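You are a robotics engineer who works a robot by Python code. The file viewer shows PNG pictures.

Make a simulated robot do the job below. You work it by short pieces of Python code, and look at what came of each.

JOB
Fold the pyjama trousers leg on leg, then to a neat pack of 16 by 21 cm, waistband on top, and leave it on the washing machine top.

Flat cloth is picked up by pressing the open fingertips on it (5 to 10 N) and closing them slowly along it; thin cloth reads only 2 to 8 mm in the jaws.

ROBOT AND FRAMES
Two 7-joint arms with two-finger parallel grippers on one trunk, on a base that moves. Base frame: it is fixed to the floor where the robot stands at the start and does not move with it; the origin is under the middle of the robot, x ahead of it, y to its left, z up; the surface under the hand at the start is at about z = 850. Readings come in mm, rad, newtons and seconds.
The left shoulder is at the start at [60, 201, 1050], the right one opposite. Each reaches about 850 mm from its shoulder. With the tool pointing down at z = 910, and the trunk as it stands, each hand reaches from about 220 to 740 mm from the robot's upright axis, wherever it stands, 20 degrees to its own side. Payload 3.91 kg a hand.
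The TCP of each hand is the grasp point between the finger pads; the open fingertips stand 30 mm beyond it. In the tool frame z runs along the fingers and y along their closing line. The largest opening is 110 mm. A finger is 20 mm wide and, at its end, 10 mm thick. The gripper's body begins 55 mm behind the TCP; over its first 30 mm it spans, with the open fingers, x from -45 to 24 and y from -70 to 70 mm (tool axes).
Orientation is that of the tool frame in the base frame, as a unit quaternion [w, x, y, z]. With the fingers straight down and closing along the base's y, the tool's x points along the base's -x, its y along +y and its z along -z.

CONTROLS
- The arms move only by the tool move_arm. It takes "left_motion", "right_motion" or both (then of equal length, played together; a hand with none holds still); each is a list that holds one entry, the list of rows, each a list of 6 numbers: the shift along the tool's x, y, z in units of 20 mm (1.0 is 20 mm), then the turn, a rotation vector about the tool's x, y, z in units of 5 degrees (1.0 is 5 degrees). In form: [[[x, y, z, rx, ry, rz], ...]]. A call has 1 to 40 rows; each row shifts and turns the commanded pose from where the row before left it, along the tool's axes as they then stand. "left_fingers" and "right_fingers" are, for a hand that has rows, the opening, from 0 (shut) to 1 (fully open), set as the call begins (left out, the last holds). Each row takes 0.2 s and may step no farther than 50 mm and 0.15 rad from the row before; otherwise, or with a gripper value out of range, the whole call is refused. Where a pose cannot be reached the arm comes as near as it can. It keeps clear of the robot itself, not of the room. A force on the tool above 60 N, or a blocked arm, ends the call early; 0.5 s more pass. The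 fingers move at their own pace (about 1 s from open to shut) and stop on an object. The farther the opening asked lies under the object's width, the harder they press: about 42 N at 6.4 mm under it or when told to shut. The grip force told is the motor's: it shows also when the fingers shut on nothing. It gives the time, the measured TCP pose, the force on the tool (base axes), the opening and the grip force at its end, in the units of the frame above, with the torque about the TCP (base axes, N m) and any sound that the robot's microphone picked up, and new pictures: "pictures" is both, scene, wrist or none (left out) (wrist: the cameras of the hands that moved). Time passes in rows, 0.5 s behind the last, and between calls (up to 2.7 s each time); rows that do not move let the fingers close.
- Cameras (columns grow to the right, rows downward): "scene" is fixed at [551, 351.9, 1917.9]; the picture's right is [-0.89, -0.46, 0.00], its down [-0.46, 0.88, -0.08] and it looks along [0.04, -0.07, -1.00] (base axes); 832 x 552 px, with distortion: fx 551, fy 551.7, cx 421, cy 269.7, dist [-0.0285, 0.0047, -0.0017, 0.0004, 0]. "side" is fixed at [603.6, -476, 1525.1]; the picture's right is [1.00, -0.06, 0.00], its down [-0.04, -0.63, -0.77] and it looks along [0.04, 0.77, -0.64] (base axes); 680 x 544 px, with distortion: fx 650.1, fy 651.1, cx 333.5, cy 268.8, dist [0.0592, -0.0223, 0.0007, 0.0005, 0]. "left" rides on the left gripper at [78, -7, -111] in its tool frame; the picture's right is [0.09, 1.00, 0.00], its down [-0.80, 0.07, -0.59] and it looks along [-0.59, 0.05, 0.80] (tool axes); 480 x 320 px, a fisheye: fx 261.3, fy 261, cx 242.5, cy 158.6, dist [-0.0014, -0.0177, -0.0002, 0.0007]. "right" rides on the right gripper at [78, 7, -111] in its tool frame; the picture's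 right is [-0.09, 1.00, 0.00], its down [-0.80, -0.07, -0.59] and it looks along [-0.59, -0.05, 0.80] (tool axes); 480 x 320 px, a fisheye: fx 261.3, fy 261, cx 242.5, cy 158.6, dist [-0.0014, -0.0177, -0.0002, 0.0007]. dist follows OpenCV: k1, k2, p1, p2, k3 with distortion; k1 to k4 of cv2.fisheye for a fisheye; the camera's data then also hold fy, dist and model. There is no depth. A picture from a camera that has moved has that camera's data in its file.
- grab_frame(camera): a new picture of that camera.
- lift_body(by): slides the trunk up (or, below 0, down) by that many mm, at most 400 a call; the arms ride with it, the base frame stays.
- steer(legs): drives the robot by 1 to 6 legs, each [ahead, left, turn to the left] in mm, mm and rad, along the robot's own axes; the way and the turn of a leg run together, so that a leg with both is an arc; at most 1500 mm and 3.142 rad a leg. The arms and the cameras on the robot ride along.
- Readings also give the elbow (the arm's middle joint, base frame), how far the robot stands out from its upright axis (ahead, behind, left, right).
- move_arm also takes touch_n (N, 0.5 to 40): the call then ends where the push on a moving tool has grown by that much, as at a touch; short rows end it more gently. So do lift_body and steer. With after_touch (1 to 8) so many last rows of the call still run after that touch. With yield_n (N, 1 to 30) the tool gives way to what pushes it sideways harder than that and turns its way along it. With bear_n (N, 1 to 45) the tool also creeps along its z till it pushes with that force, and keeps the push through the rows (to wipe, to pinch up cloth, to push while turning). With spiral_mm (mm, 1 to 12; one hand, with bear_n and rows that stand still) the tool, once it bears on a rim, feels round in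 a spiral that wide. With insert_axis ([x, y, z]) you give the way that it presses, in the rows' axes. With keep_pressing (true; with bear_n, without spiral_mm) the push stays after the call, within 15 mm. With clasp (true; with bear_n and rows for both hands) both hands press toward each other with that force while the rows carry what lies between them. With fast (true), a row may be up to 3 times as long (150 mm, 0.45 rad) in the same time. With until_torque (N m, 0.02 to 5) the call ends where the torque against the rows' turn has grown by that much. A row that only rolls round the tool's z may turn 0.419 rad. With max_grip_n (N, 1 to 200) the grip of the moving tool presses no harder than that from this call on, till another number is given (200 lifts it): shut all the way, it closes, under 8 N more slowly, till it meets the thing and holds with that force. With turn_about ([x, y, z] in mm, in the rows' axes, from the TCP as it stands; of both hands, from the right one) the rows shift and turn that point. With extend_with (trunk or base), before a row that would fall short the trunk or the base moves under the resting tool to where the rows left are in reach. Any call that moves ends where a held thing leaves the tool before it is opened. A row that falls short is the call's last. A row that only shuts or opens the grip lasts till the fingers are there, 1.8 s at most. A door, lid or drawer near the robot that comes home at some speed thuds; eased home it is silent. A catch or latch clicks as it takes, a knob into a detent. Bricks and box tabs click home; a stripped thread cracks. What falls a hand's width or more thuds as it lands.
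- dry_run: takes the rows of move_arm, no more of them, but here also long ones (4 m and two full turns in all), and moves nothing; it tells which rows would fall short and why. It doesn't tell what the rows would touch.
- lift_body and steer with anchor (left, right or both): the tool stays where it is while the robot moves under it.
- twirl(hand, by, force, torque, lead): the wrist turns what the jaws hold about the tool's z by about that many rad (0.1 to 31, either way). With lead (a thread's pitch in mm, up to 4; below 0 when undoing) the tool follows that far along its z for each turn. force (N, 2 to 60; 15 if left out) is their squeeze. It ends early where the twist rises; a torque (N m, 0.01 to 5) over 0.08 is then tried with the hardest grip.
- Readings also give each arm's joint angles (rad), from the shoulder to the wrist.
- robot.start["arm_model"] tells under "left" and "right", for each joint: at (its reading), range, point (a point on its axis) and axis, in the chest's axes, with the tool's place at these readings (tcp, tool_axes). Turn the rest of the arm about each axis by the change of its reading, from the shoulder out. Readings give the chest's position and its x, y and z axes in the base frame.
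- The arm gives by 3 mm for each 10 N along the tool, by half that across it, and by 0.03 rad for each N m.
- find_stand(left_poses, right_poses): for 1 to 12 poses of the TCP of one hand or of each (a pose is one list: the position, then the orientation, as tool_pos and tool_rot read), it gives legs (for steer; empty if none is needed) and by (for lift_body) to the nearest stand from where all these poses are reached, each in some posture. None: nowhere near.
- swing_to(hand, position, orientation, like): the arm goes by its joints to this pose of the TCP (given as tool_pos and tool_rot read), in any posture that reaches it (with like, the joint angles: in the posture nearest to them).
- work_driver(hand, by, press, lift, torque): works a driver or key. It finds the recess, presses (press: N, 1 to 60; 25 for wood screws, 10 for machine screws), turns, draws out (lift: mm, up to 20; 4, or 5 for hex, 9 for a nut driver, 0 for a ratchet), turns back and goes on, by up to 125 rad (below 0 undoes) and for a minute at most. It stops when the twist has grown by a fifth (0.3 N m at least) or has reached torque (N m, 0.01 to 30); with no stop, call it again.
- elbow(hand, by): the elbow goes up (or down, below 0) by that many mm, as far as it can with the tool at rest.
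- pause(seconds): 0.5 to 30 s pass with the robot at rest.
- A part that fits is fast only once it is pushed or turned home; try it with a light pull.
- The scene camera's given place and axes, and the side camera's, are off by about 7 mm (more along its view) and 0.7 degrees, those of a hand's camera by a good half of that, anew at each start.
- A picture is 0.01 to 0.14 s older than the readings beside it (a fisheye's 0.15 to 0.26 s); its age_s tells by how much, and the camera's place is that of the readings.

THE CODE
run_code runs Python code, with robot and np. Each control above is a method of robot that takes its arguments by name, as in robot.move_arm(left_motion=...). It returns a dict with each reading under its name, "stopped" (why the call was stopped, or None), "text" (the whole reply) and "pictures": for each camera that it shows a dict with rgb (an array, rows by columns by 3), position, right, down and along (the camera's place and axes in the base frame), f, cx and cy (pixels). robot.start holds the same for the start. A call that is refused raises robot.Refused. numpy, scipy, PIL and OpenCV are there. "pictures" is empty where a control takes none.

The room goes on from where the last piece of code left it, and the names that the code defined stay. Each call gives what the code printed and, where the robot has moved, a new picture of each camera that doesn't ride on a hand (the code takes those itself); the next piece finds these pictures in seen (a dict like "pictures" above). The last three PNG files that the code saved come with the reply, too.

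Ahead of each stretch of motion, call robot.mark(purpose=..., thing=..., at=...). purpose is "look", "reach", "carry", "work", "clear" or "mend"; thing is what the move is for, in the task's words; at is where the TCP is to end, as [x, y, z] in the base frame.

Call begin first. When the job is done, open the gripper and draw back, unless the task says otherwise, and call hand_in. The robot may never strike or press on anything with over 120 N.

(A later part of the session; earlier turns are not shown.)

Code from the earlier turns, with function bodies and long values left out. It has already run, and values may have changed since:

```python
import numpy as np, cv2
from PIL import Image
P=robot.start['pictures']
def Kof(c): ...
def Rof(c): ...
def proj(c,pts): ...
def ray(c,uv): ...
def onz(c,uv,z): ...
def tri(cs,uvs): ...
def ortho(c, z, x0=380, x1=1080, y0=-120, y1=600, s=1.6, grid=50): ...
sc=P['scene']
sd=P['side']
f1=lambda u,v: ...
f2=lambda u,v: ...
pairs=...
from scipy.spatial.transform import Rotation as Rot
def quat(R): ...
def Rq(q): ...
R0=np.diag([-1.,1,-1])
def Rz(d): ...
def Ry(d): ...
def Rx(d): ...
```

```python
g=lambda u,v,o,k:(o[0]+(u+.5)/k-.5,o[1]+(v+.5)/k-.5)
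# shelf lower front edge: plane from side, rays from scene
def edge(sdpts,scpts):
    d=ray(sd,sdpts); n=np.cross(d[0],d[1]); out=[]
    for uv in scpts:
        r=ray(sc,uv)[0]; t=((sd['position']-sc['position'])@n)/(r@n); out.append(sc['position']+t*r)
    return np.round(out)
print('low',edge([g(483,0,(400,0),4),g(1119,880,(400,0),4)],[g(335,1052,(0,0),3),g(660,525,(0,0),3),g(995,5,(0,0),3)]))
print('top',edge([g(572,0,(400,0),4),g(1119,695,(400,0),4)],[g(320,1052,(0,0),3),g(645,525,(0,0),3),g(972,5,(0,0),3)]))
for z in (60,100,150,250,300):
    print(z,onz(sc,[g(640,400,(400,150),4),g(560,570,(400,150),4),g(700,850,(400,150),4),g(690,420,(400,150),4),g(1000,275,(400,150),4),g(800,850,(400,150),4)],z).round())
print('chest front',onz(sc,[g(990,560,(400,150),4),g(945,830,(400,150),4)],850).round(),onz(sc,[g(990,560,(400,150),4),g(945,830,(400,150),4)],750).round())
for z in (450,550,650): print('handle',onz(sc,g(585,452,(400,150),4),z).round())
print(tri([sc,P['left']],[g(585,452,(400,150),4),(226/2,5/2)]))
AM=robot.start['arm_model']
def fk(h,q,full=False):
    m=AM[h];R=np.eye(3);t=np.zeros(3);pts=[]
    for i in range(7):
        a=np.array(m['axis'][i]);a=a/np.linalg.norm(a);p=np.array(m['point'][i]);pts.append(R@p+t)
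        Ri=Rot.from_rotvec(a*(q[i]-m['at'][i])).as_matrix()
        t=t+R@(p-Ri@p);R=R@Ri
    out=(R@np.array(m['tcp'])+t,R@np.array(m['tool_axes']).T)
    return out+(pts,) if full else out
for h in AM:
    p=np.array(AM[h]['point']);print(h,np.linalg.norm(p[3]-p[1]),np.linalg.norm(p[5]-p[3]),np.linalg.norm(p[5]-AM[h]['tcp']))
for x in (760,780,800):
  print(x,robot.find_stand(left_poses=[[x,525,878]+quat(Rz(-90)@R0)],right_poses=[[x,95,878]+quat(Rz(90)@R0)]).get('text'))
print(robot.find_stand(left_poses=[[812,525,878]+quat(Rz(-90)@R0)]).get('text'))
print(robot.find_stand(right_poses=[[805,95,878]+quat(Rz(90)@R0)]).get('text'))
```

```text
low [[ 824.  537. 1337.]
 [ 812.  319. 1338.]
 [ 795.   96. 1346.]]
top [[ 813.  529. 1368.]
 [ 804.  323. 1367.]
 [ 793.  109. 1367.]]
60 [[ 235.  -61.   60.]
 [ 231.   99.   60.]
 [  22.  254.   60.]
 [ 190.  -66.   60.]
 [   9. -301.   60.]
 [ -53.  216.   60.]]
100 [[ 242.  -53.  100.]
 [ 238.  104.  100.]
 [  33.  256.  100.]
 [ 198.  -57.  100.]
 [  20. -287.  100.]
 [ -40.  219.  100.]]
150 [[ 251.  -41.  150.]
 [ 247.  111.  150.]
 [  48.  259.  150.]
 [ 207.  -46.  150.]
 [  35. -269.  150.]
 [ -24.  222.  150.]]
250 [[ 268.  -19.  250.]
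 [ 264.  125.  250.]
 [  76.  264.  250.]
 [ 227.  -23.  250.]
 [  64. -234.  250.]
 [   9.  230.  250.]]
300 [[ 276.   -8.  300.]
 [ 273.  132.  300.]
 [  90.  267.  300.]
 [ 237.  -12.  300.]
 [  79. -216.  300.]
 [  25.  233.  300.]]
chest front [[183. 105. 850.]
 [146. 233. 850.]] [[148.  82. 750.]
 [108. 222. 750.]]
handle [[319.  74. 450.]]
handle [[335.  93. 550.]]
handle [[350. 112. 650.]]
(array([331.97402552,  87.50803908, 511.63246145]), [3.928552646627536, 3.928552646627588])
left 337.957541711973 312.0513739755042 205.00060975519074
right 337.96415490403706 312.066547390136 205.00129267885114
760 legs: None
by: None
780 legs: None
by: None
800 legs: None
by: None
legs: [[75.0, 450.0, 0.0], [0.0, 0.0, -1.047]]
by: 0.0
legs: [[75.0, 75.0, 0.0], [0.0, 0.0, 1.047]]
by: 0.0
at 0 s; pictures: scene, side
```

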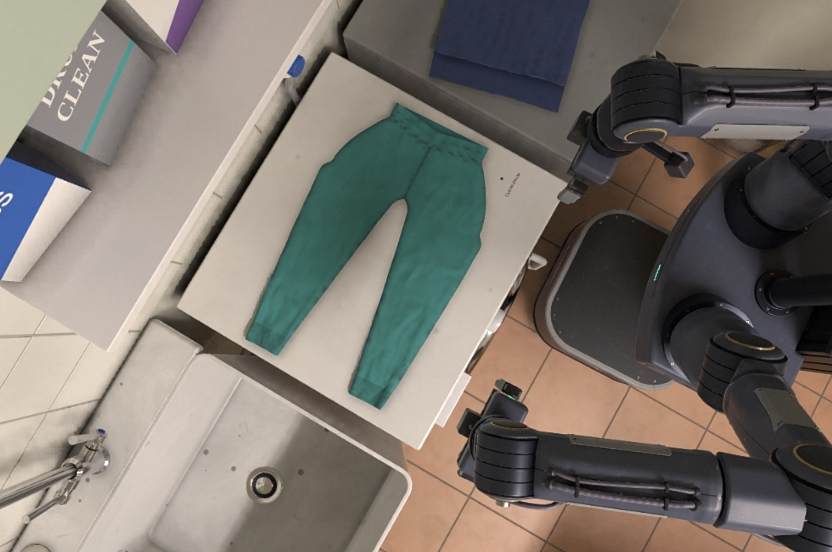

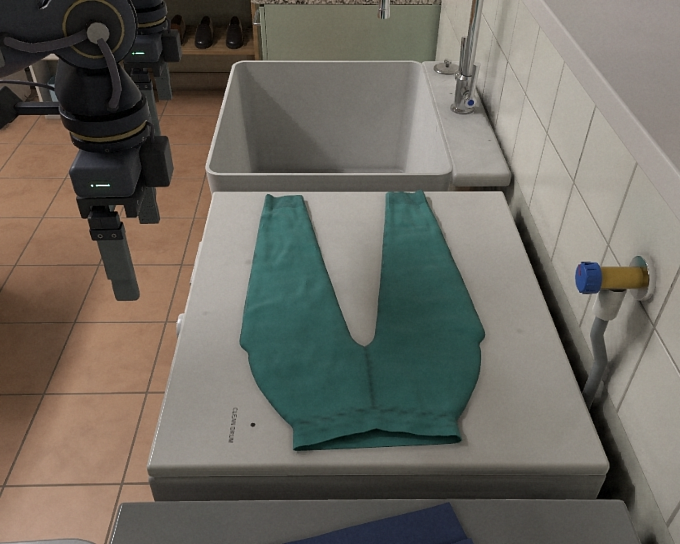

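```python
from scipy.optimize import least_squares
def ik(h,p,R,chest,q0=None):
    rg=np.array(AM[h]['range']);q0=np.array(AM[h]['at'] if q0 is None else q0)
    def res(q):
        t,Rr=fk(h,q)
        return np.r_[t+chest-p,200*Rot.from_matrix(Rr@R.T).as_rotvec(),0.3*(q-q0)]
    s=least_squares(res,np.clip(q0,rg[:,0]+1e-3,rg[:,1]-1e-3),bounds=(rg[:,0],rg[:,1]))
    return s.x,np.linalg.norm(s.fun[:6]),(fk(h,s.x,True)[2][3]+chest).round()
RL=Rz(-90)@R0;RR=Rz(90)@R0
for b in (110,120,130):
    ch=np.array([b+1.6,305,1050.])
    for h,p,R in (('left',[815,528,878],RL),('left',[815,528,910],RL),('right',[800,95,878],RR),('left',[535,528,890],Ry(-40)@RL),('right',[550,95,890],Ry(-40)@RR),('left',[570,535,880],R0),('right',[635,15,880],R0),('right',[620,400,910],Rx(-35)@R0)):
        q,e,el=ik(h,np.array(p,float),R,ch);print(b,h,p,q.round(2),round(e,1),el)
print((Ry(-40)@RL)[:,2],(Rx(-35)@R0)[:,2])
lf=robot.grab_frame(camera='left');print(type(lf),lf.keys())
L=P['left']
Image.fromarray(L['rgb']).crop((60,0,400,110)).resize((1700,550),Image.LANCZOS).save('a.png')
```

```text
110 left [815, 528, 878] [ 0.02  1.41  0.02  0.22 -0.37  1.52 -1.57] 0.0 [ 503.  530. 1100.]
110 left [815, 528, 910] [-0.    1.4  -0.    0.13 -0.35  1.61 -1.58] 0.0 [ 503.  524. 1104.]
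110 right [800, 95, 878] [-0.11  1.31 -0.44  0.49  0.08  1.37 -1.6 ] 0.0 [ 494.  104. 1145.]
110 left [535, 528, 890] [-0.53  0.57 -0.72  2.41 -0.17 -0.45 -1.48] 0.0 [ 327.  516. 1349.]
110 right [550, 95, 890] [-0.85  0.83 -1.06  2.36 -0.58 -0.52 -0.85] 0.0 [ 334.  198. 1329.]
110 left [570, 535, 880] [-0.05  0.62 -0.12  1.81 -0.42  0.75  0.26] 0.0 [ 365.  591. 1313.]
110 right [635, 15, 880] [-0.27  0.82 -0.66  1.51  0.16  0.86 -0.3 ] 0.0 [ 409.   84. 1289.]
110 right [620, 400, 910] [-0.95  1.53 -0.75  0.68  0.02  1.66  0.62] 0.0 [ 366.  355. 1159.]
120 left [815, 528, 878] [ 0.03  1.31  0.08  0.41 -0.43  1.43 -1.52] 0.0 [ 507.  544. 1128.]
120 left [815, 528, 910] [ 0.01  1.29  0.07  0.37 -0.42  1.49 -1.53] 0.0 [ 504.  541. 1139.]
120 right [800, 95, 878] [-0.12  1.25 -0.41  0.6   0.04  1.31 -1.59] 0.0 [ 499.  102. 1163.]
120 left [535, 528, 890] [ 0.85  0.63  0.87  2.44 -2.35  0.78  0.29] 0.0 [ 310.  739. 1257.]
120 right [550, 95, 890] [-0.86  0.82 -1.07  2.39 -0.56 -0.55 -0.86] 0.0 [ 341.  200. 1331.]
120 left [570, 535, 880] [-0.05  0.6  -0.12  1.85 -0.43  0.73  0.28] 0.0 [ 369.  592. 1317.]
120 right [635, 15, 880] [-0.27  0.8  -0.66  1.55  0.15  0.84 -0.3 ] 0.0 [ 413.   83. 1294.]
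120 right [620, 400, 910] [-0.98  1.5  -0.75  0.74  0.02  1.63  0.63] 0.0 [ 367.  358. 1168.]
130 left [815, 528, 878] [ 0.05  1.25  0.11  0.54 -0.46  1.37 -1.48] 0.0 [ 510.  555. 1146.]
130 left [815, 528, 910] [ 0.03  1.22  0.1   0.51 -0.45  1.43 -1.49] 0.0 [ 507.  552. 1158.]
130 right [800, 95, 878] [-0.13  1.21 -0.38  0.7   0.01  1.26 -1.59] 0.0 [ 503.   99. 1178.]
130 left [535, 528, 890] [ 0.88  0.62  0.89  2.47 -2.37  0.8   0.31] 0.0 [ 316.  742. 1257.]
130 right [550, 95, 890] [-0.88  0.82 -1.08  2.43 -0.55 -0.57 -0.88] 0.0 [ 348.  202. 1332.]
130 left [570, 535, 880] [-0.05  0.58 -0.12  1.88 -0.44  0.72  0.29] 0.0 [ 374.  593. 1320.]
130 right [635, 15, 880] [-0.28  0.78 -0.66  1.59  0.14  0.82 -0.3 ] 0.0 [ 418.   82. 1299.]
130 right [620, 400, 910] [-1.01  1.48 -0.74  0.8   0.02  1.6   0.64] 0.0 [ 369.  360. 1176.]
[ 0.64278761  0.         -0.76604444] [ 0.         -0.57357644 -0.81915204]
<class 'dict'> dict_keys(['stopped', 'text', 'taken', 'pictures'])
at 0 s; pictures: a.png
```

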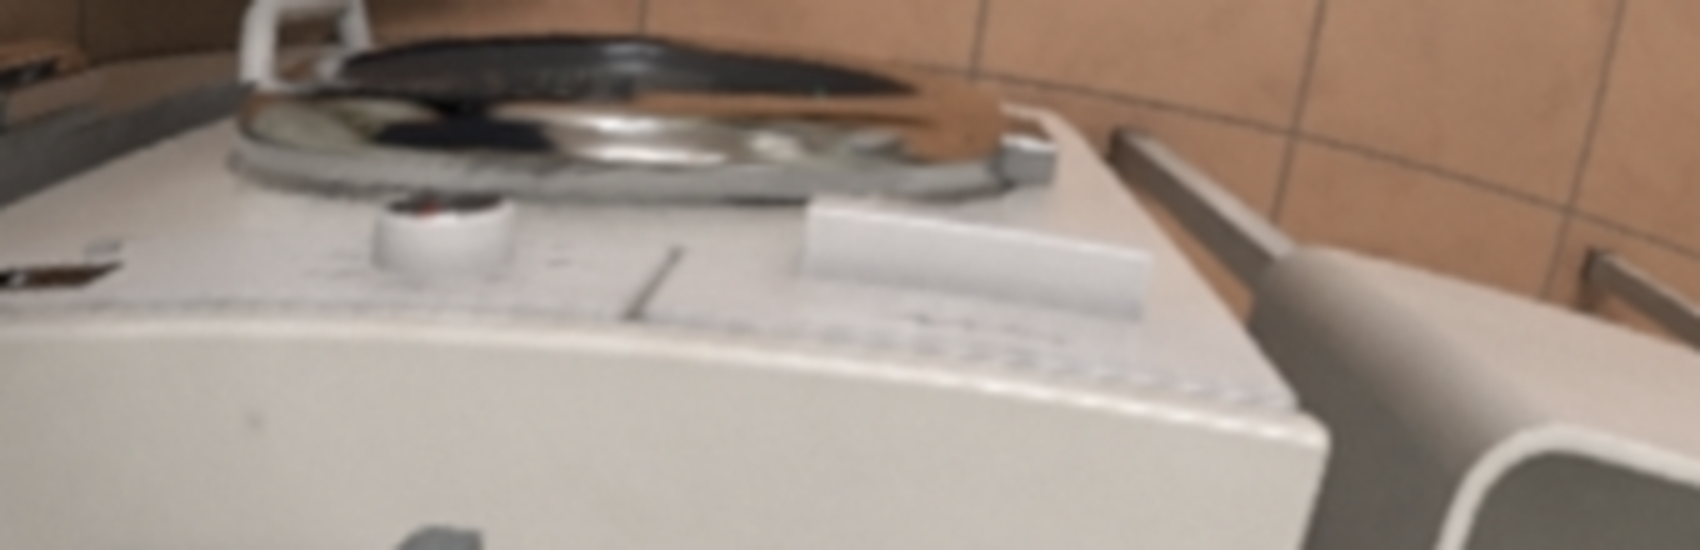

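```python
robot.mark(purpose="reach",thing="pyjama trousers, far leg",at=[815,528,905])
r=robot.steer(legs=[[119,303,0.0]])
print(r['text'])
S=r
```

```text
time: 7.7
left_tool_pos: [477.5, 662.6, 1098.6]
left_tool_rot: [-0.001, 0.001, 1.0, -0.001]
left_force: [0.1, 0.1, -0.1]
left_ft_torque: [-0.01, 0.01, -0.01]
left_width: 110.0
left_grip_force: 0.1
left_joint angles: [0.353, 0.148, -0.068, 1.456, -0.314, 1.4, -0.387]
left_elbow: [191.0, 546.0, 1358.0]
right_tool_pos: [527.4, 255.7, 1149.9]
right_tool_rot: [0.0, 0.0, 1.0, -0.001]
right_force: [0.2, 0.0, 0.0]
right_ft_torque: [0.01, 0.03, 0.0]
right_width: 110.0
right_grip_force: 0.0
right_joint angles: [-1.098, 0.733, -0.723, 1.148, 0.147, 1.573, 0.464]
right_elbow: [246.0, 115.0, 1355.0]
trunk travel left (down, up): [-494.0, 96.0]
robot x, y, heading: [86.5, 214.8, 0.0]
stands out: [490.0, 290.0, 520.0, 290.0]
chest position: [85.3, 215.0, 1050.1]
chest axes: [[1.0, -0.001, -0.0015], [0.001, 1.0, -0.0012], [0.0015, 0.0012, 1.0]]
stops so far: 1
stopped in leg 1: the robot was blocked (no touch is felt); the commanded pose is now the measured one
at 8 s; pictures: scene, side
```

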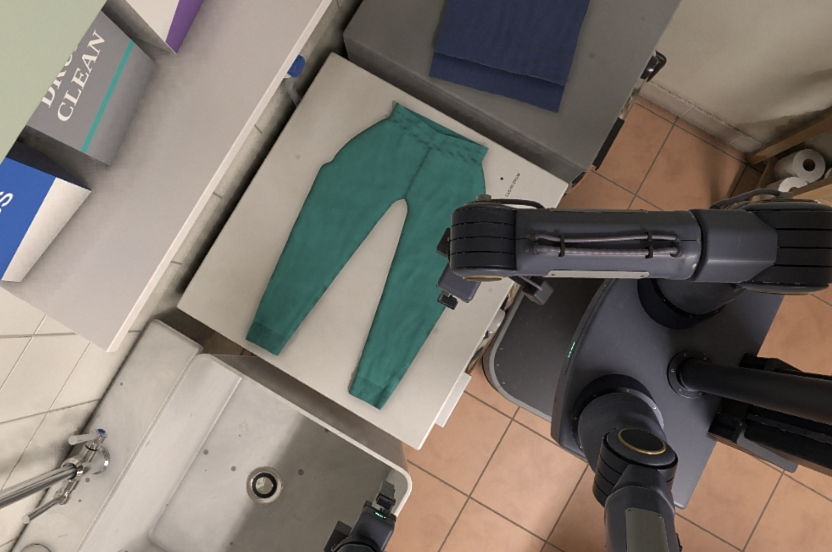

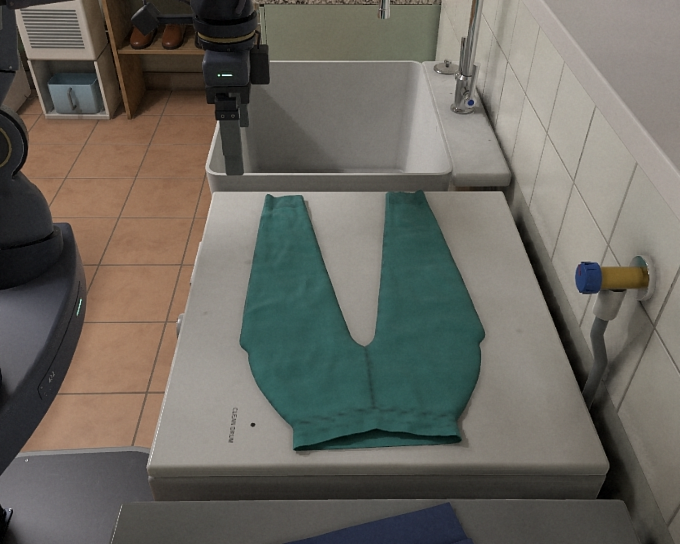

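```python
def grab(n): return robot.grab_frame(camera=n)['pictures'][n]
s1=grab('scene');d1=grab('side');l1=grab('left');r1=grab('right')
Image.fromarray(s1['rgb']).crop((420,130,700,480)).resize((1120,1400),Image.LANCZOS).save('a.png')
Image.fromarray(d1['rgb']).crop((0,200,260,544)).resize((1040,1376),Image.LANCZOS).save('b.png')
Image.fromarray(np.hstack([l1['rgb'],r1['rgb']])).resize((1920,640),Image.LANCZOS).save('w.png')
print(S['robot x, y, heading'],S['stopped'])
df=np.abs(d1['rgb'].astype(int)-sd['rgb']).mean(2)
print(df[190:480,215:610].mean())
```

```text
[86.5, 214.8, 0.0] stopped in leg 1: the robot was blocked (no touch is felt); the commanded pose is now the measured one
9.745933362432709
at 8 s; pictures: a.png, b.png, w.png
```

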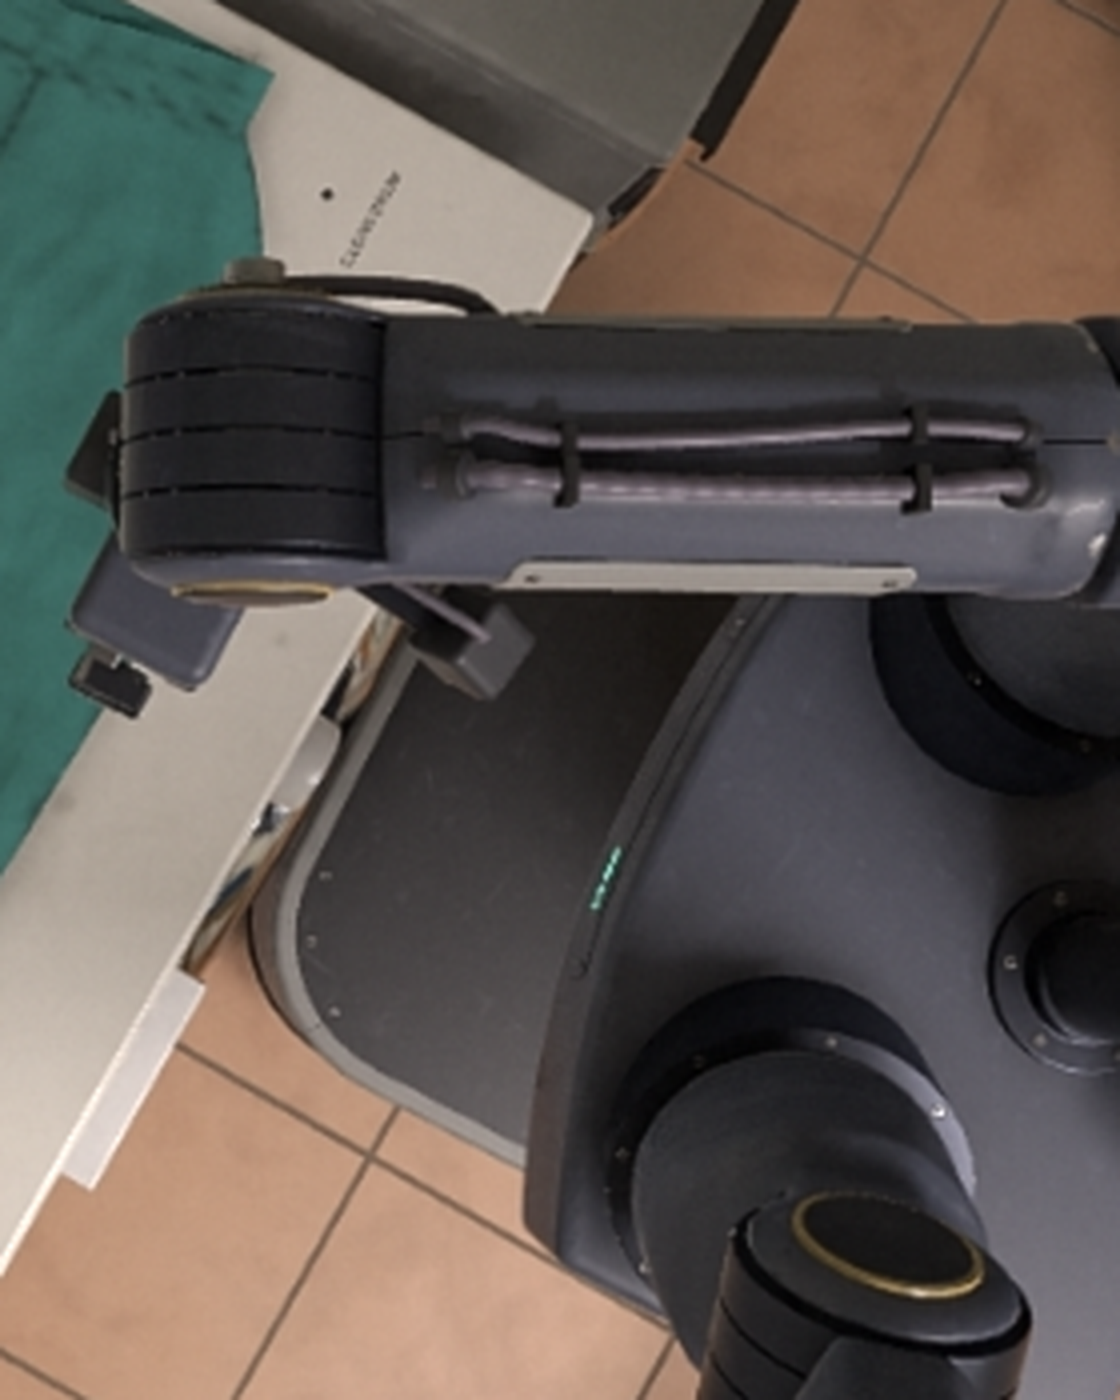

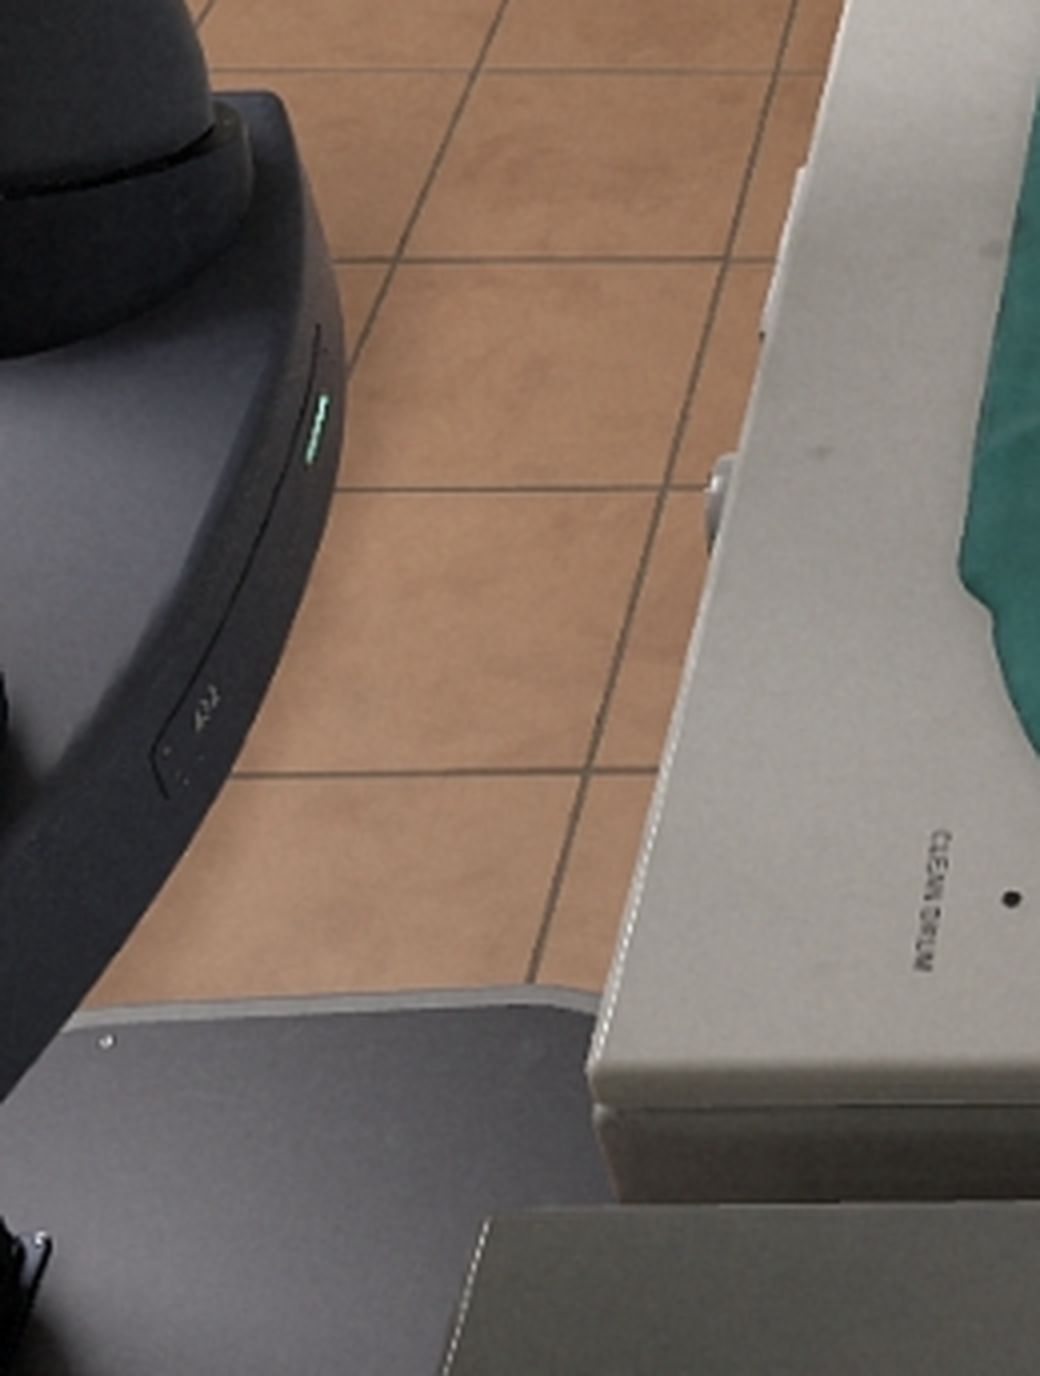

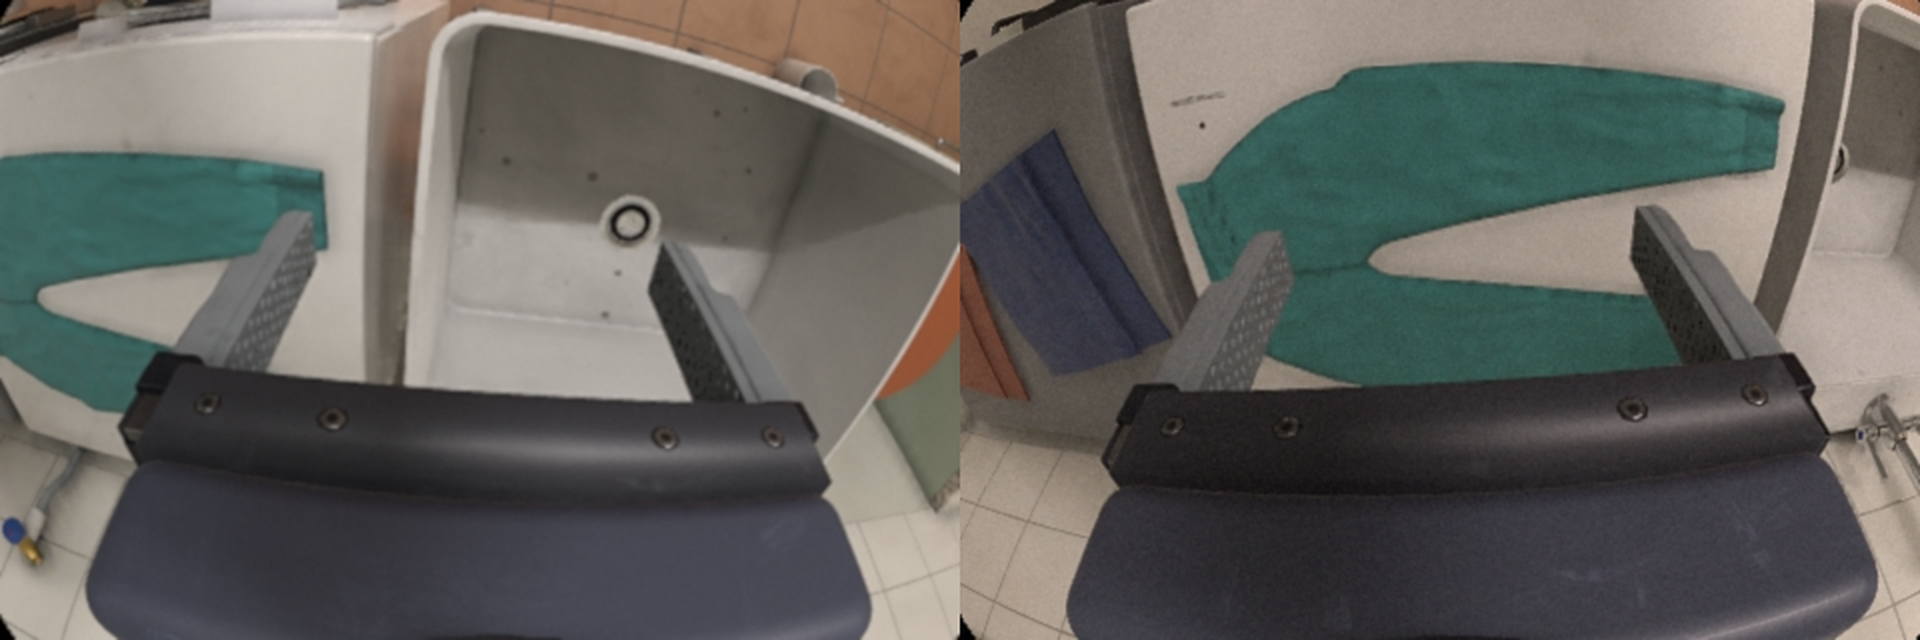

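```python
from scipy.spatial.transform import Slerp
def mask(im):
    a=im.astype(int);return ((a[...,1]-a[...,0]>18)&(a[...,1]>=a[...,2]-6)).astype(np.uint8)
def outline(c,z,s=2.,box=(440,940,-60,620)):
    im=ortho(c,z,*box,s=s,grid=0);m=mask(im)
    m=cv2.morphologyEx(m,cv2.MORPH_OPEN,np.ones((3,3),np.uint8))
    cs,_=cv2.findContours(m,cv2.RETR_EXTERNAL,cv2.CHAIN_APPROX_NONE);k=max(cs,key=cv2.contourArea)[:,0]
    return np.c_[box[1]-(k[:,1]+.5)/s,box[3]-(k[:,0]+.5)/s]
def span(o,y):
    k=o[np.abs(o[:,1]-y)<.6,0];return (round(k.min(),1),round(k.max(),1)) if len(k) else None
O={n:outline(c,853) for n,c in (('sc0',sc),('sc1',s1),('sd1',d1),('r1',r1))}
for y in (15,60,90,105,120,150,190,300,400,500,530): print(y,{n:tuple(map(float,span(o,y))) if span(o,y) else None for n,o in O.items()})
Image.fromarray(ortho(r1,853)).save('a.png')
def cur(h,r=None):
    r=r or S;return np.array(r[h+'_tool_pos'],float),Rq(r[h+'_tool_rot'])
def rows_of(start,poses):
    p,R=start;out=[]
    for q,Q in poses:
        out.append(list(R.T@(np.array(q)-p)/20)+list(np.degrees(Rot.from_matrix(R.T@Q).as_rotvec())/5));p,R=np.array(q),Q
    return [[[float(v) for v in w] for w in out]]
def slerp(A,B,s): return Rot.from_rotvec(s*Rot.from_matrix(B@A.T).as_rotvec()).as_matrix()@A
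def ease(n):
    t=np.arange(1,n+1)/n;return .25*t+.75*(.5-.5*np.cos(np.pi*t))
def bez(ps,s):
    ps=[np.array(p,float) for p in ps]
    while len(ps)>1: ps=[a+(b-a)*s for a,b in zip(ps,ps[1:])]
    return ps[0]
def path(start,ctrl,R1,n):
    return [(bez([start[0]]+list(ctrl),s),slerp(start[1],R1,min(1,s/.95))) for s in ease(n)]
def ori(yaw,lean=0,tilt=0):
    # lean: wrist goes to the camera's side (+x tool); tilt: about the tool's x
    return Rz(yaw)@R0@Ry(-lean)@Rx(tilt)
def tcp(tip,R): return np.array(tip,float)-30*R[:,2]
RgL=ori(62,16);RgR=ori(60,15)
print(RgL.round(2))
tipL=np.array([806,527,853.]);tipR=np.array([806,116,853.])
hL=tcp(tipL+[0,0,28],RgL);hR=tcp(tipR+[0,0,28],RgR)
pL=path(cur('left'),[hL+[-60,25,70],hL],RgL,16);pR=path(cur('right'),[hR+[-60,25,70],hR],RgR,16)
d=robot.dry_run(left_motion=rows_of(cur('left'),pL+[(tcp(tipL,RgL),RgL)]),right_motion=rows_of(cur('right'),pR+[(tcp(tipR,RgR),RgR)]))
print(d['text'])
ch=np.array(S['chest position'])
for h,p,R in (('left',hL,RgL),('left',tcp(tipL,RgL),RgL),('right',hR,RgR),('right',tcp(tipR,RgR),RgR)): print(h,p.round(),[np.round(v,2) for v in ik(h,p,R,ch)])
```

```text
15 {'sc0': (585.2, 787.8), 'sc1': (584.8, 787.8), 'sd1': (581.2, 786.2), 'r1': (581.2, 684.8)}
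60 {'sc0': (564.2, 805.8), 'sc1': (564.2, 805.8), 'sd1': (559.2, 806.2), 'r1': (562.8, 794.8)}
90 {'sc0': (546.2, 823.2), 'sc1': (557.8, 823.2), 'sd1': (540.8, 824.2), 'r1': (544.8, 811.8)}
105 {'sc0': (538.8, 830.8), 'sc1': (562.8, 830.8), 'sd1': (533.8, 831.8), 'r1': (536.2, 818.2)}
120 {'sc0': (532.8, 836.8), 'sc1': (576.2, 836.8), 'sd1': (528.2, 837.2), 'r1': (530.2, 825.8)}
150 {'sc0': (524.8, 845.2), 'sc1': (590.2, 845.2), 'sd1': (520.2, 844.2), 'r1': (521.8, 833.2)}
190 {'sc0': (510.8, 859.2), 'sc1': (585.8, 859.2), 'sd1': (506.8, 858.2), 'r1': (507.8, 835.2)}
300 {'sc0': (515.8, 851.8), 'sc1': (537.8, 851.8), 'sd1': (512.8, 851.2), 'r1': (512.8, 834.8)}
400 {'sc0': (522.8, 844.2), 'sc1': (523.2, 843.8), 'sd1': (520.2, 843.2), 'r1': (520.2, 835.8)}
500 {'sc0': (531.2, 835.2), 'sc1': (531.2, 834.2), 'sd1': (527.8, 834.8), 'r1': (529.8, 609.2)}
530 {'sc0': (535.2, 832.2), 'sc1': (535.8, 831.8), 'sd1': (531.2, 830.8), 'r1': (533.2, 604.8)}
[[-0.45 -0.88  0.13]
 [-0.85  0.47  0.24]
 [-0.28  0.   -0.96]]
every row is in reach
left [802. 520. 910.] [array([ 0.  ,  1.27, -0.26,  0.4 , -0.35,  1.31,  1.06]), np.float64(0.0), array([ 467.,  450., 1144.])]
left [802. 520. 882.] [array([ 0.01,  1.3 , -0.27,  0.43, -0.34,  1.25,  1.08]), np.float64(0.0), array([ 469.,  449., 1134.])]
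right [802. 109. 910.] [array([-0.19,  1.34, -0.42,  0.41,  0.28,  1.31, -1.02]), np.float64(0.0), array([ 467.,   42., 1145.])]
right [802. 109. 882.] [array([-0.17,  1.36, -0.4 ,  0.44,  0.27,  1.25, -1.03]), np.float64(0.0), array([ 469.,   42., 1136.])]
at 8 s; pictures: scene, side, a.png
```

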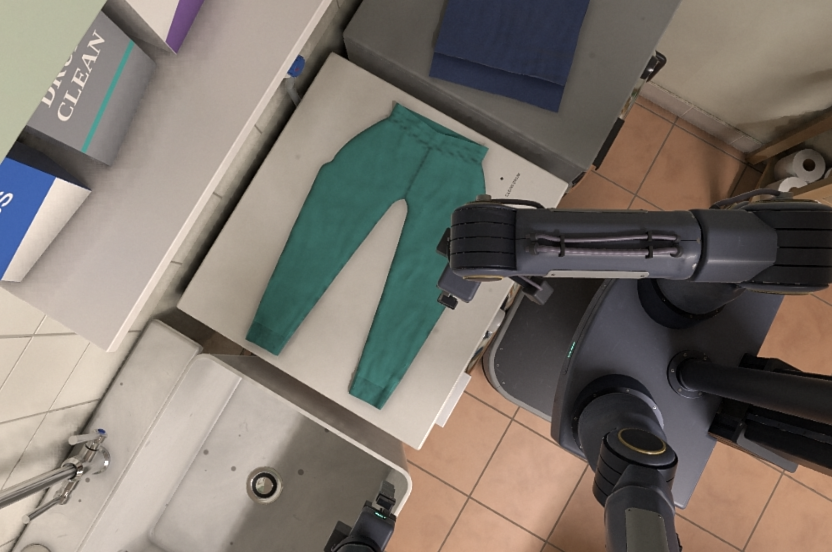

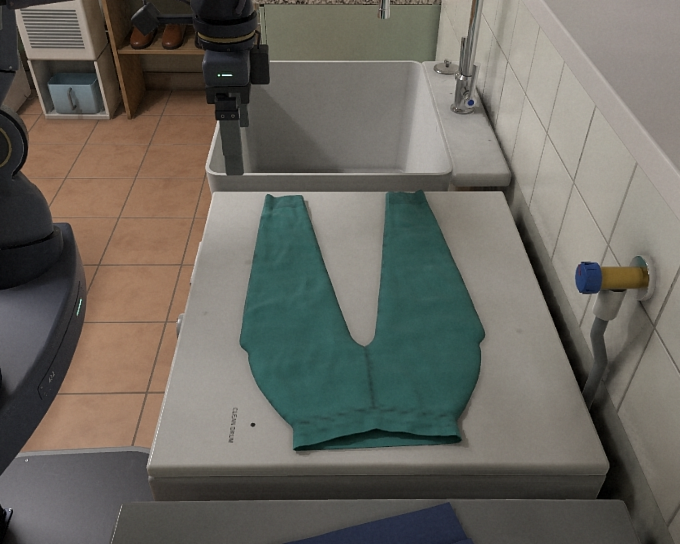

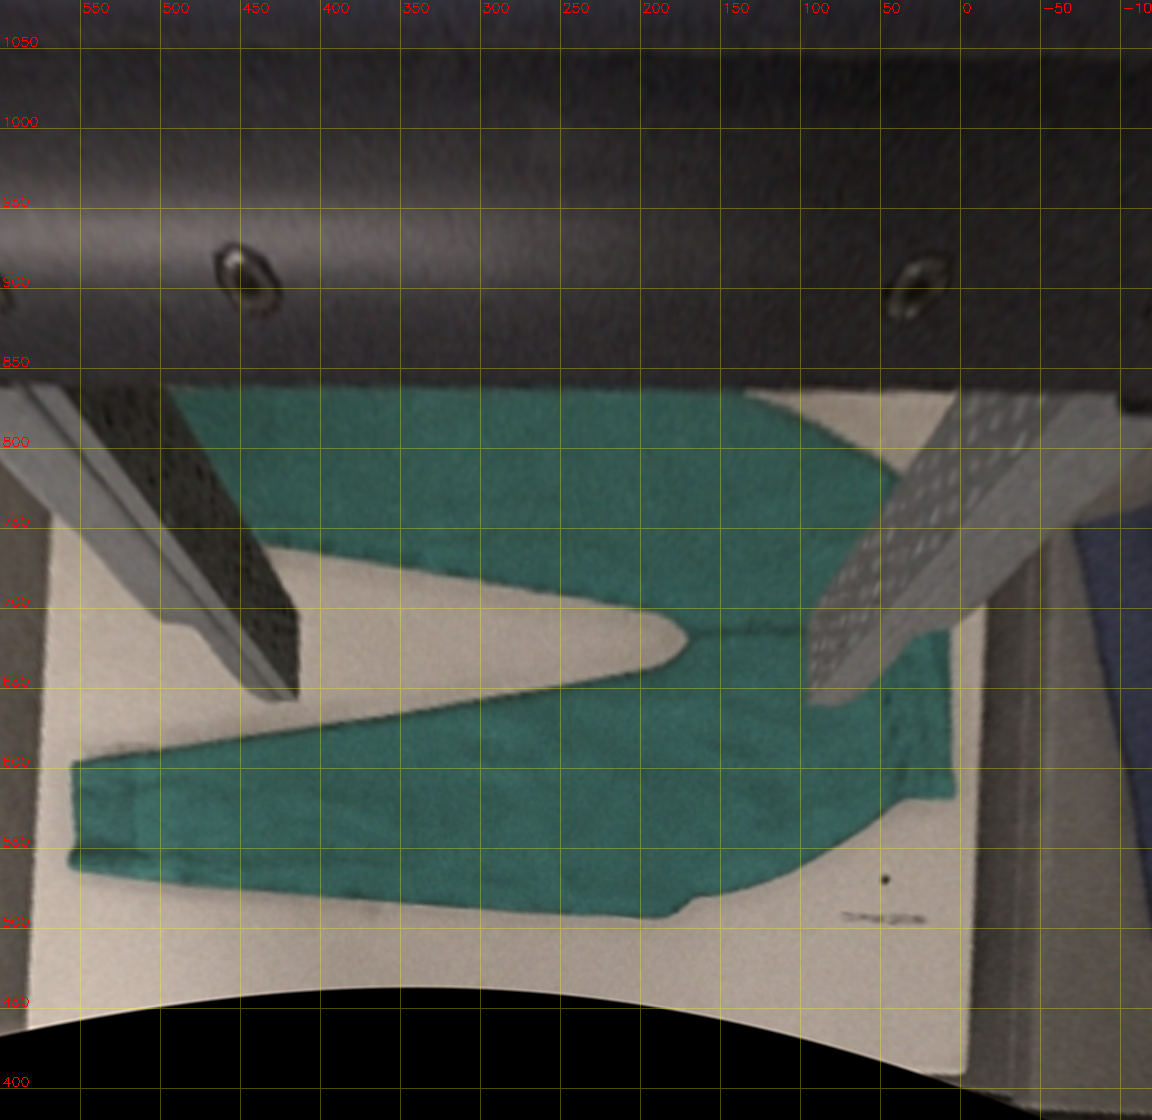

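```python
def show(r):
    for k in ('time','stopped','left_tool_pos','left_force','left_width','left_grip_force','right_tool_pos','right_force','right_width','right_grip_force','chest position'): print(k,r.get(k),end=' | ')
    print('\n'+'\n'.join(l for l in r['text'].split('\n') if not l.startswith(('time','left_','right_','trunk','robot x','stands','chest'))))
def mv(L=None,R=None,**kw):
    global S
    a={}
    if L is not None: a['left_motion']=rows_of(cur('left'),L)
    if R is not None: a['right_motion']=rows_of(cur('right'),R)
    S=robot.move_arm(**a,**kw);show(S);return S
tipL=np.array([803,528,853.]);tipR=np.array([803,118,853.])
hL=tcp(tipL+[0,0,30],RgL);hR=tcp(tipR+[0,0,22],RgR)
pL=path(cur('left'),[hL+[-50,20,70],hL],RgL,16);pR=path(cur('right'),[hR+[-50,20,70],hR],RgR,16)
robot.mark(purpose="reach",thing="pyjama trousers, far leg at hip and cuff",at=hL.round().tolist())
mv(pL,pR,left_fingers=36/110,right_fingers=38/110)
def wr(name='w.png'):
    l=grab('left');r=grab('right')
    Image.fromarray(np.hstack([l['rgb'],r['rgb']])).resize((1920,640),Image.LANCZOS).save(name);return l,r
l2,r2=wr()
a=ortho(l2,860,720,880,460,620,s=5,grid=20);b=ortho(r2,853,720,880,40,200,s=5,grid=20)
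Image.fromarray(np.hstack([a,b])).save('a.png')
d2=grab('side');Image.fromarray(d2['rgb']).crop((300,100,600,480)).resize((900,1140),Image.LANCZOS).save('b.png')
```

```text
time 12.1 | stopped None | left_tool_pos [798.6, 520.1, 913.2] | left_force [0.0, 0.1, 0.2] | left_width 36.0 | left_grip_force 0.0 | right_tool_pos [798.3, 110.0, 905.1] | right_force [-0.4, 0.0, -0.2] | right_width 37.8 | right_grip_force 0.0 | chest position [87.1, 214.0, 1049.8] | 
left joints allow a turn about the tool's z of: [4.189, -1.92]
right joints allow a turn about the tool's z of: [4.189, -2.094]
stops so far: 1
at 12 s; pictures: scene, side, w.png, a.png, b.png
```

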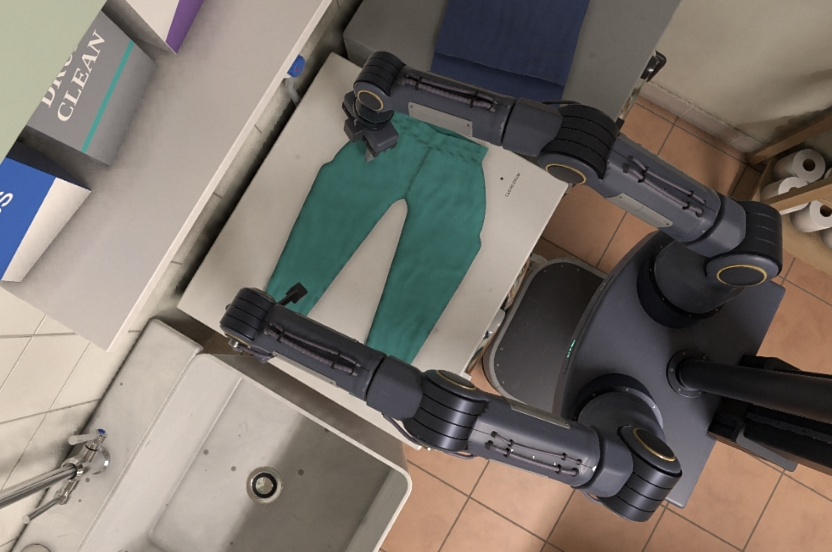

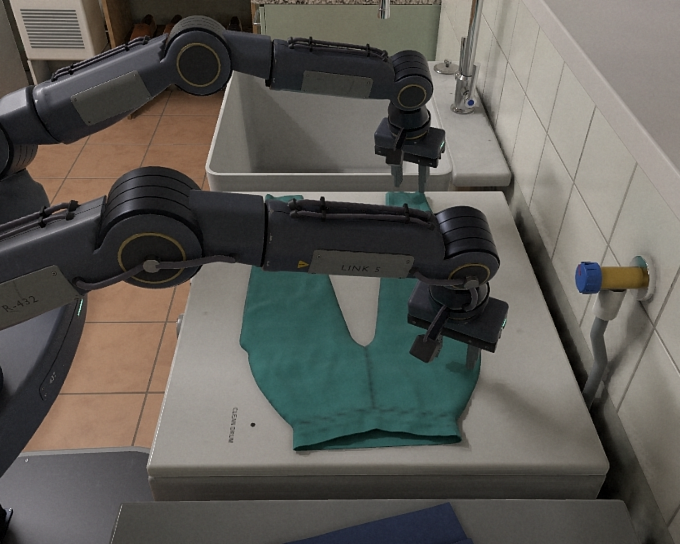

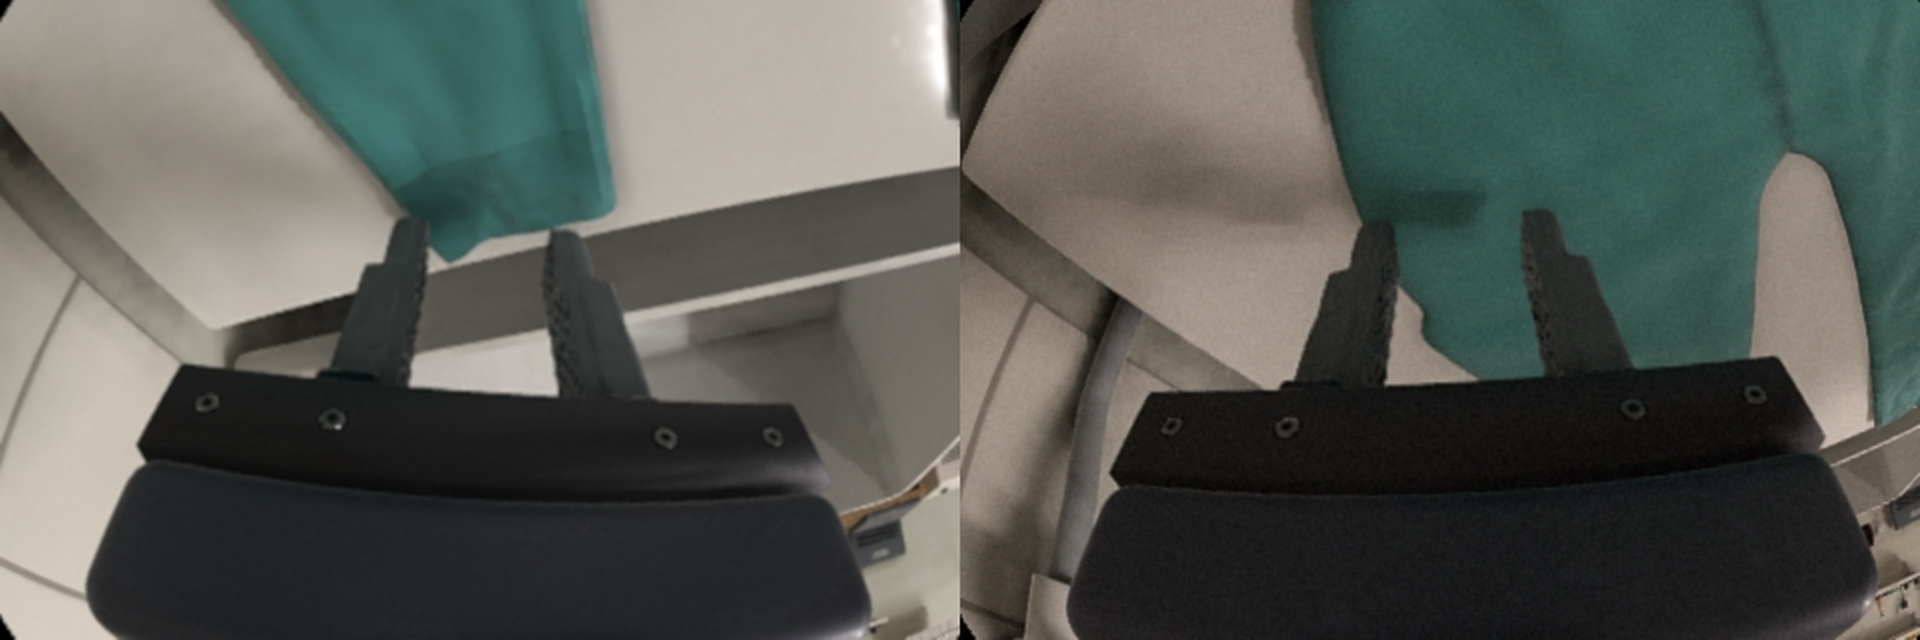

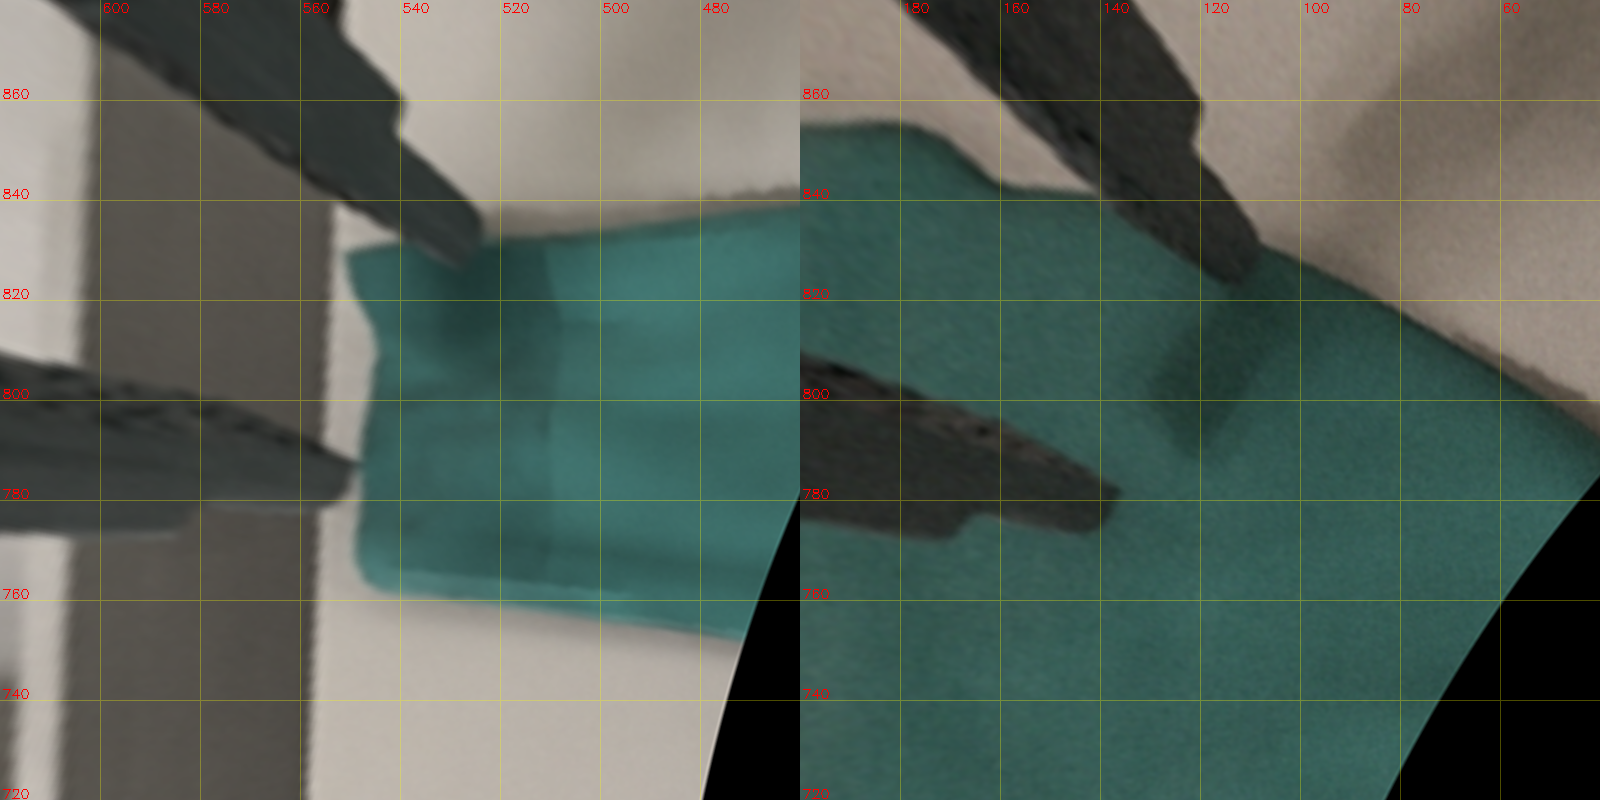

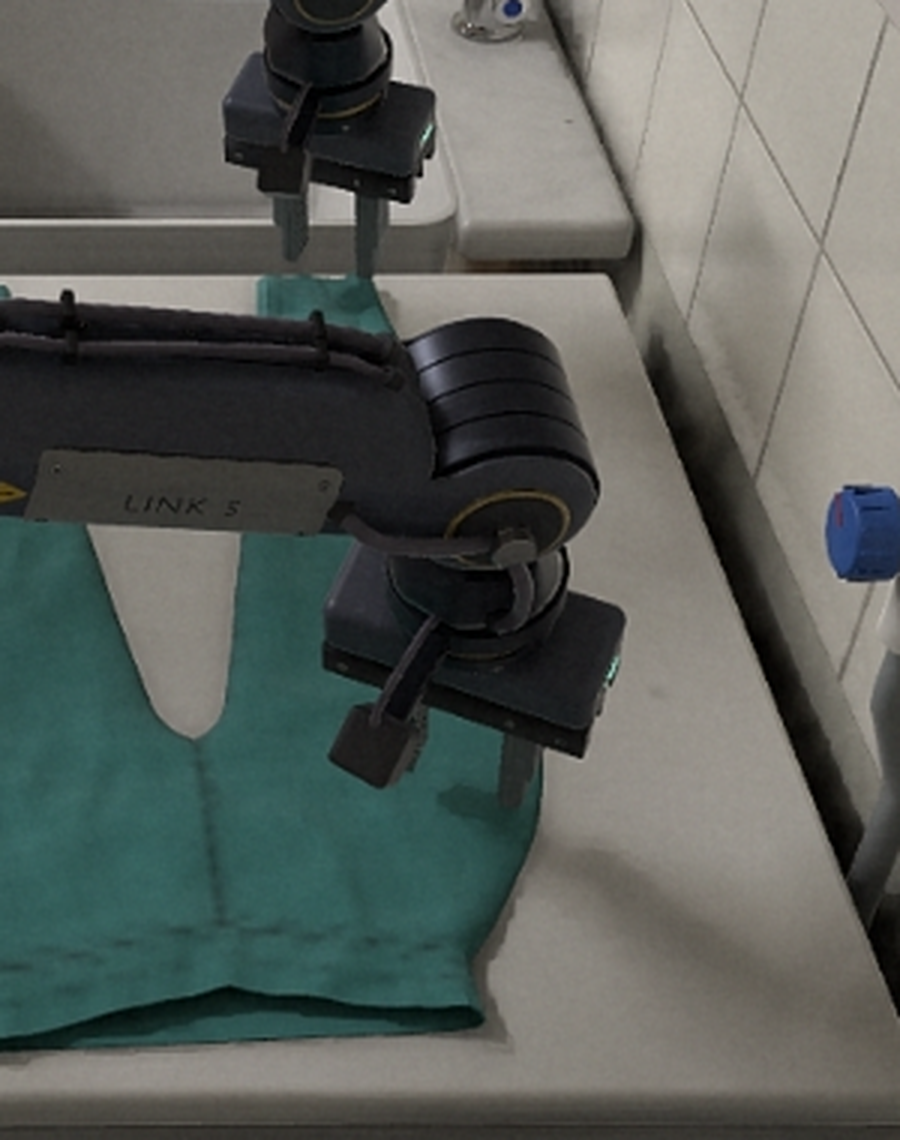

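```python
tipL=np.array([804,525,860.]);tipR=np.array([804,116,860.])
robot.mark(purpose="reach",thing="pyjama trousers, far leg at hip and cuff",at=tcp(tipL,RgL).round().tolist())
mv(path(cur('left'),[tcp(tipL,RgL)],RgL,4),path(cur('right'),[tcp(tipR,RgR)],RgR,4))
Z=lambda n:[[[0.]*6 for _ in range(n)]]
S=robot.move_arm(left_motion=Z(6),right_motion=Z(6),bear_n=7);show(S)
def tip(h):
    p,R=cur(h);return p+30*R[:,2]
print(tip('left'),tip('right'))
l2,r2=wr()
```

```text
time 13.3 | stopped None | left_tool_pos [800.1, 517.6, 888.4] | left_force [0.0, 0.1, 0.2] | left_width 36.0 | left_grip_force 0.1 | right_tool_pos [799.8, 109.1, 888.9] | right_force [-0.5, -0.2, -0.7] | right_width 37.8 | right_grip_force 0.1 | chest position [87.3, 214.0, 1049.8] | 
left joints allow a turn about the tool's z of: [4.189, -1.92]
right joints allow a turn about the tool's z of: [4.189, -2.094]
stops so far: 1
time 14.6 | stopped None | left_tool_pos [800.5, 518.9, 883.5] | left_force [-1.0, -1.0, 7.5] | left_width 36.0 | left_grip_force 0.1 | right_tool_pos [800.6, 111.1, 883.6] | right_force [-1.3, -1.4, 6.4] | right_width 37.8 | right_grip_force 0.0 | chest position [86.0, 213.6, 1050.0] | 
left joints allow a turn about the tool's z of: [4.189, -1.92]
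right joints allow a turn about the tool's z of: [4.014, -2.094]
stops so far: 1
[804.49460297 526.4303583  854.73653618] [804.58727529 117.87110531 854.64738753]
at 15 s; pictures: scene, side, w.png
```

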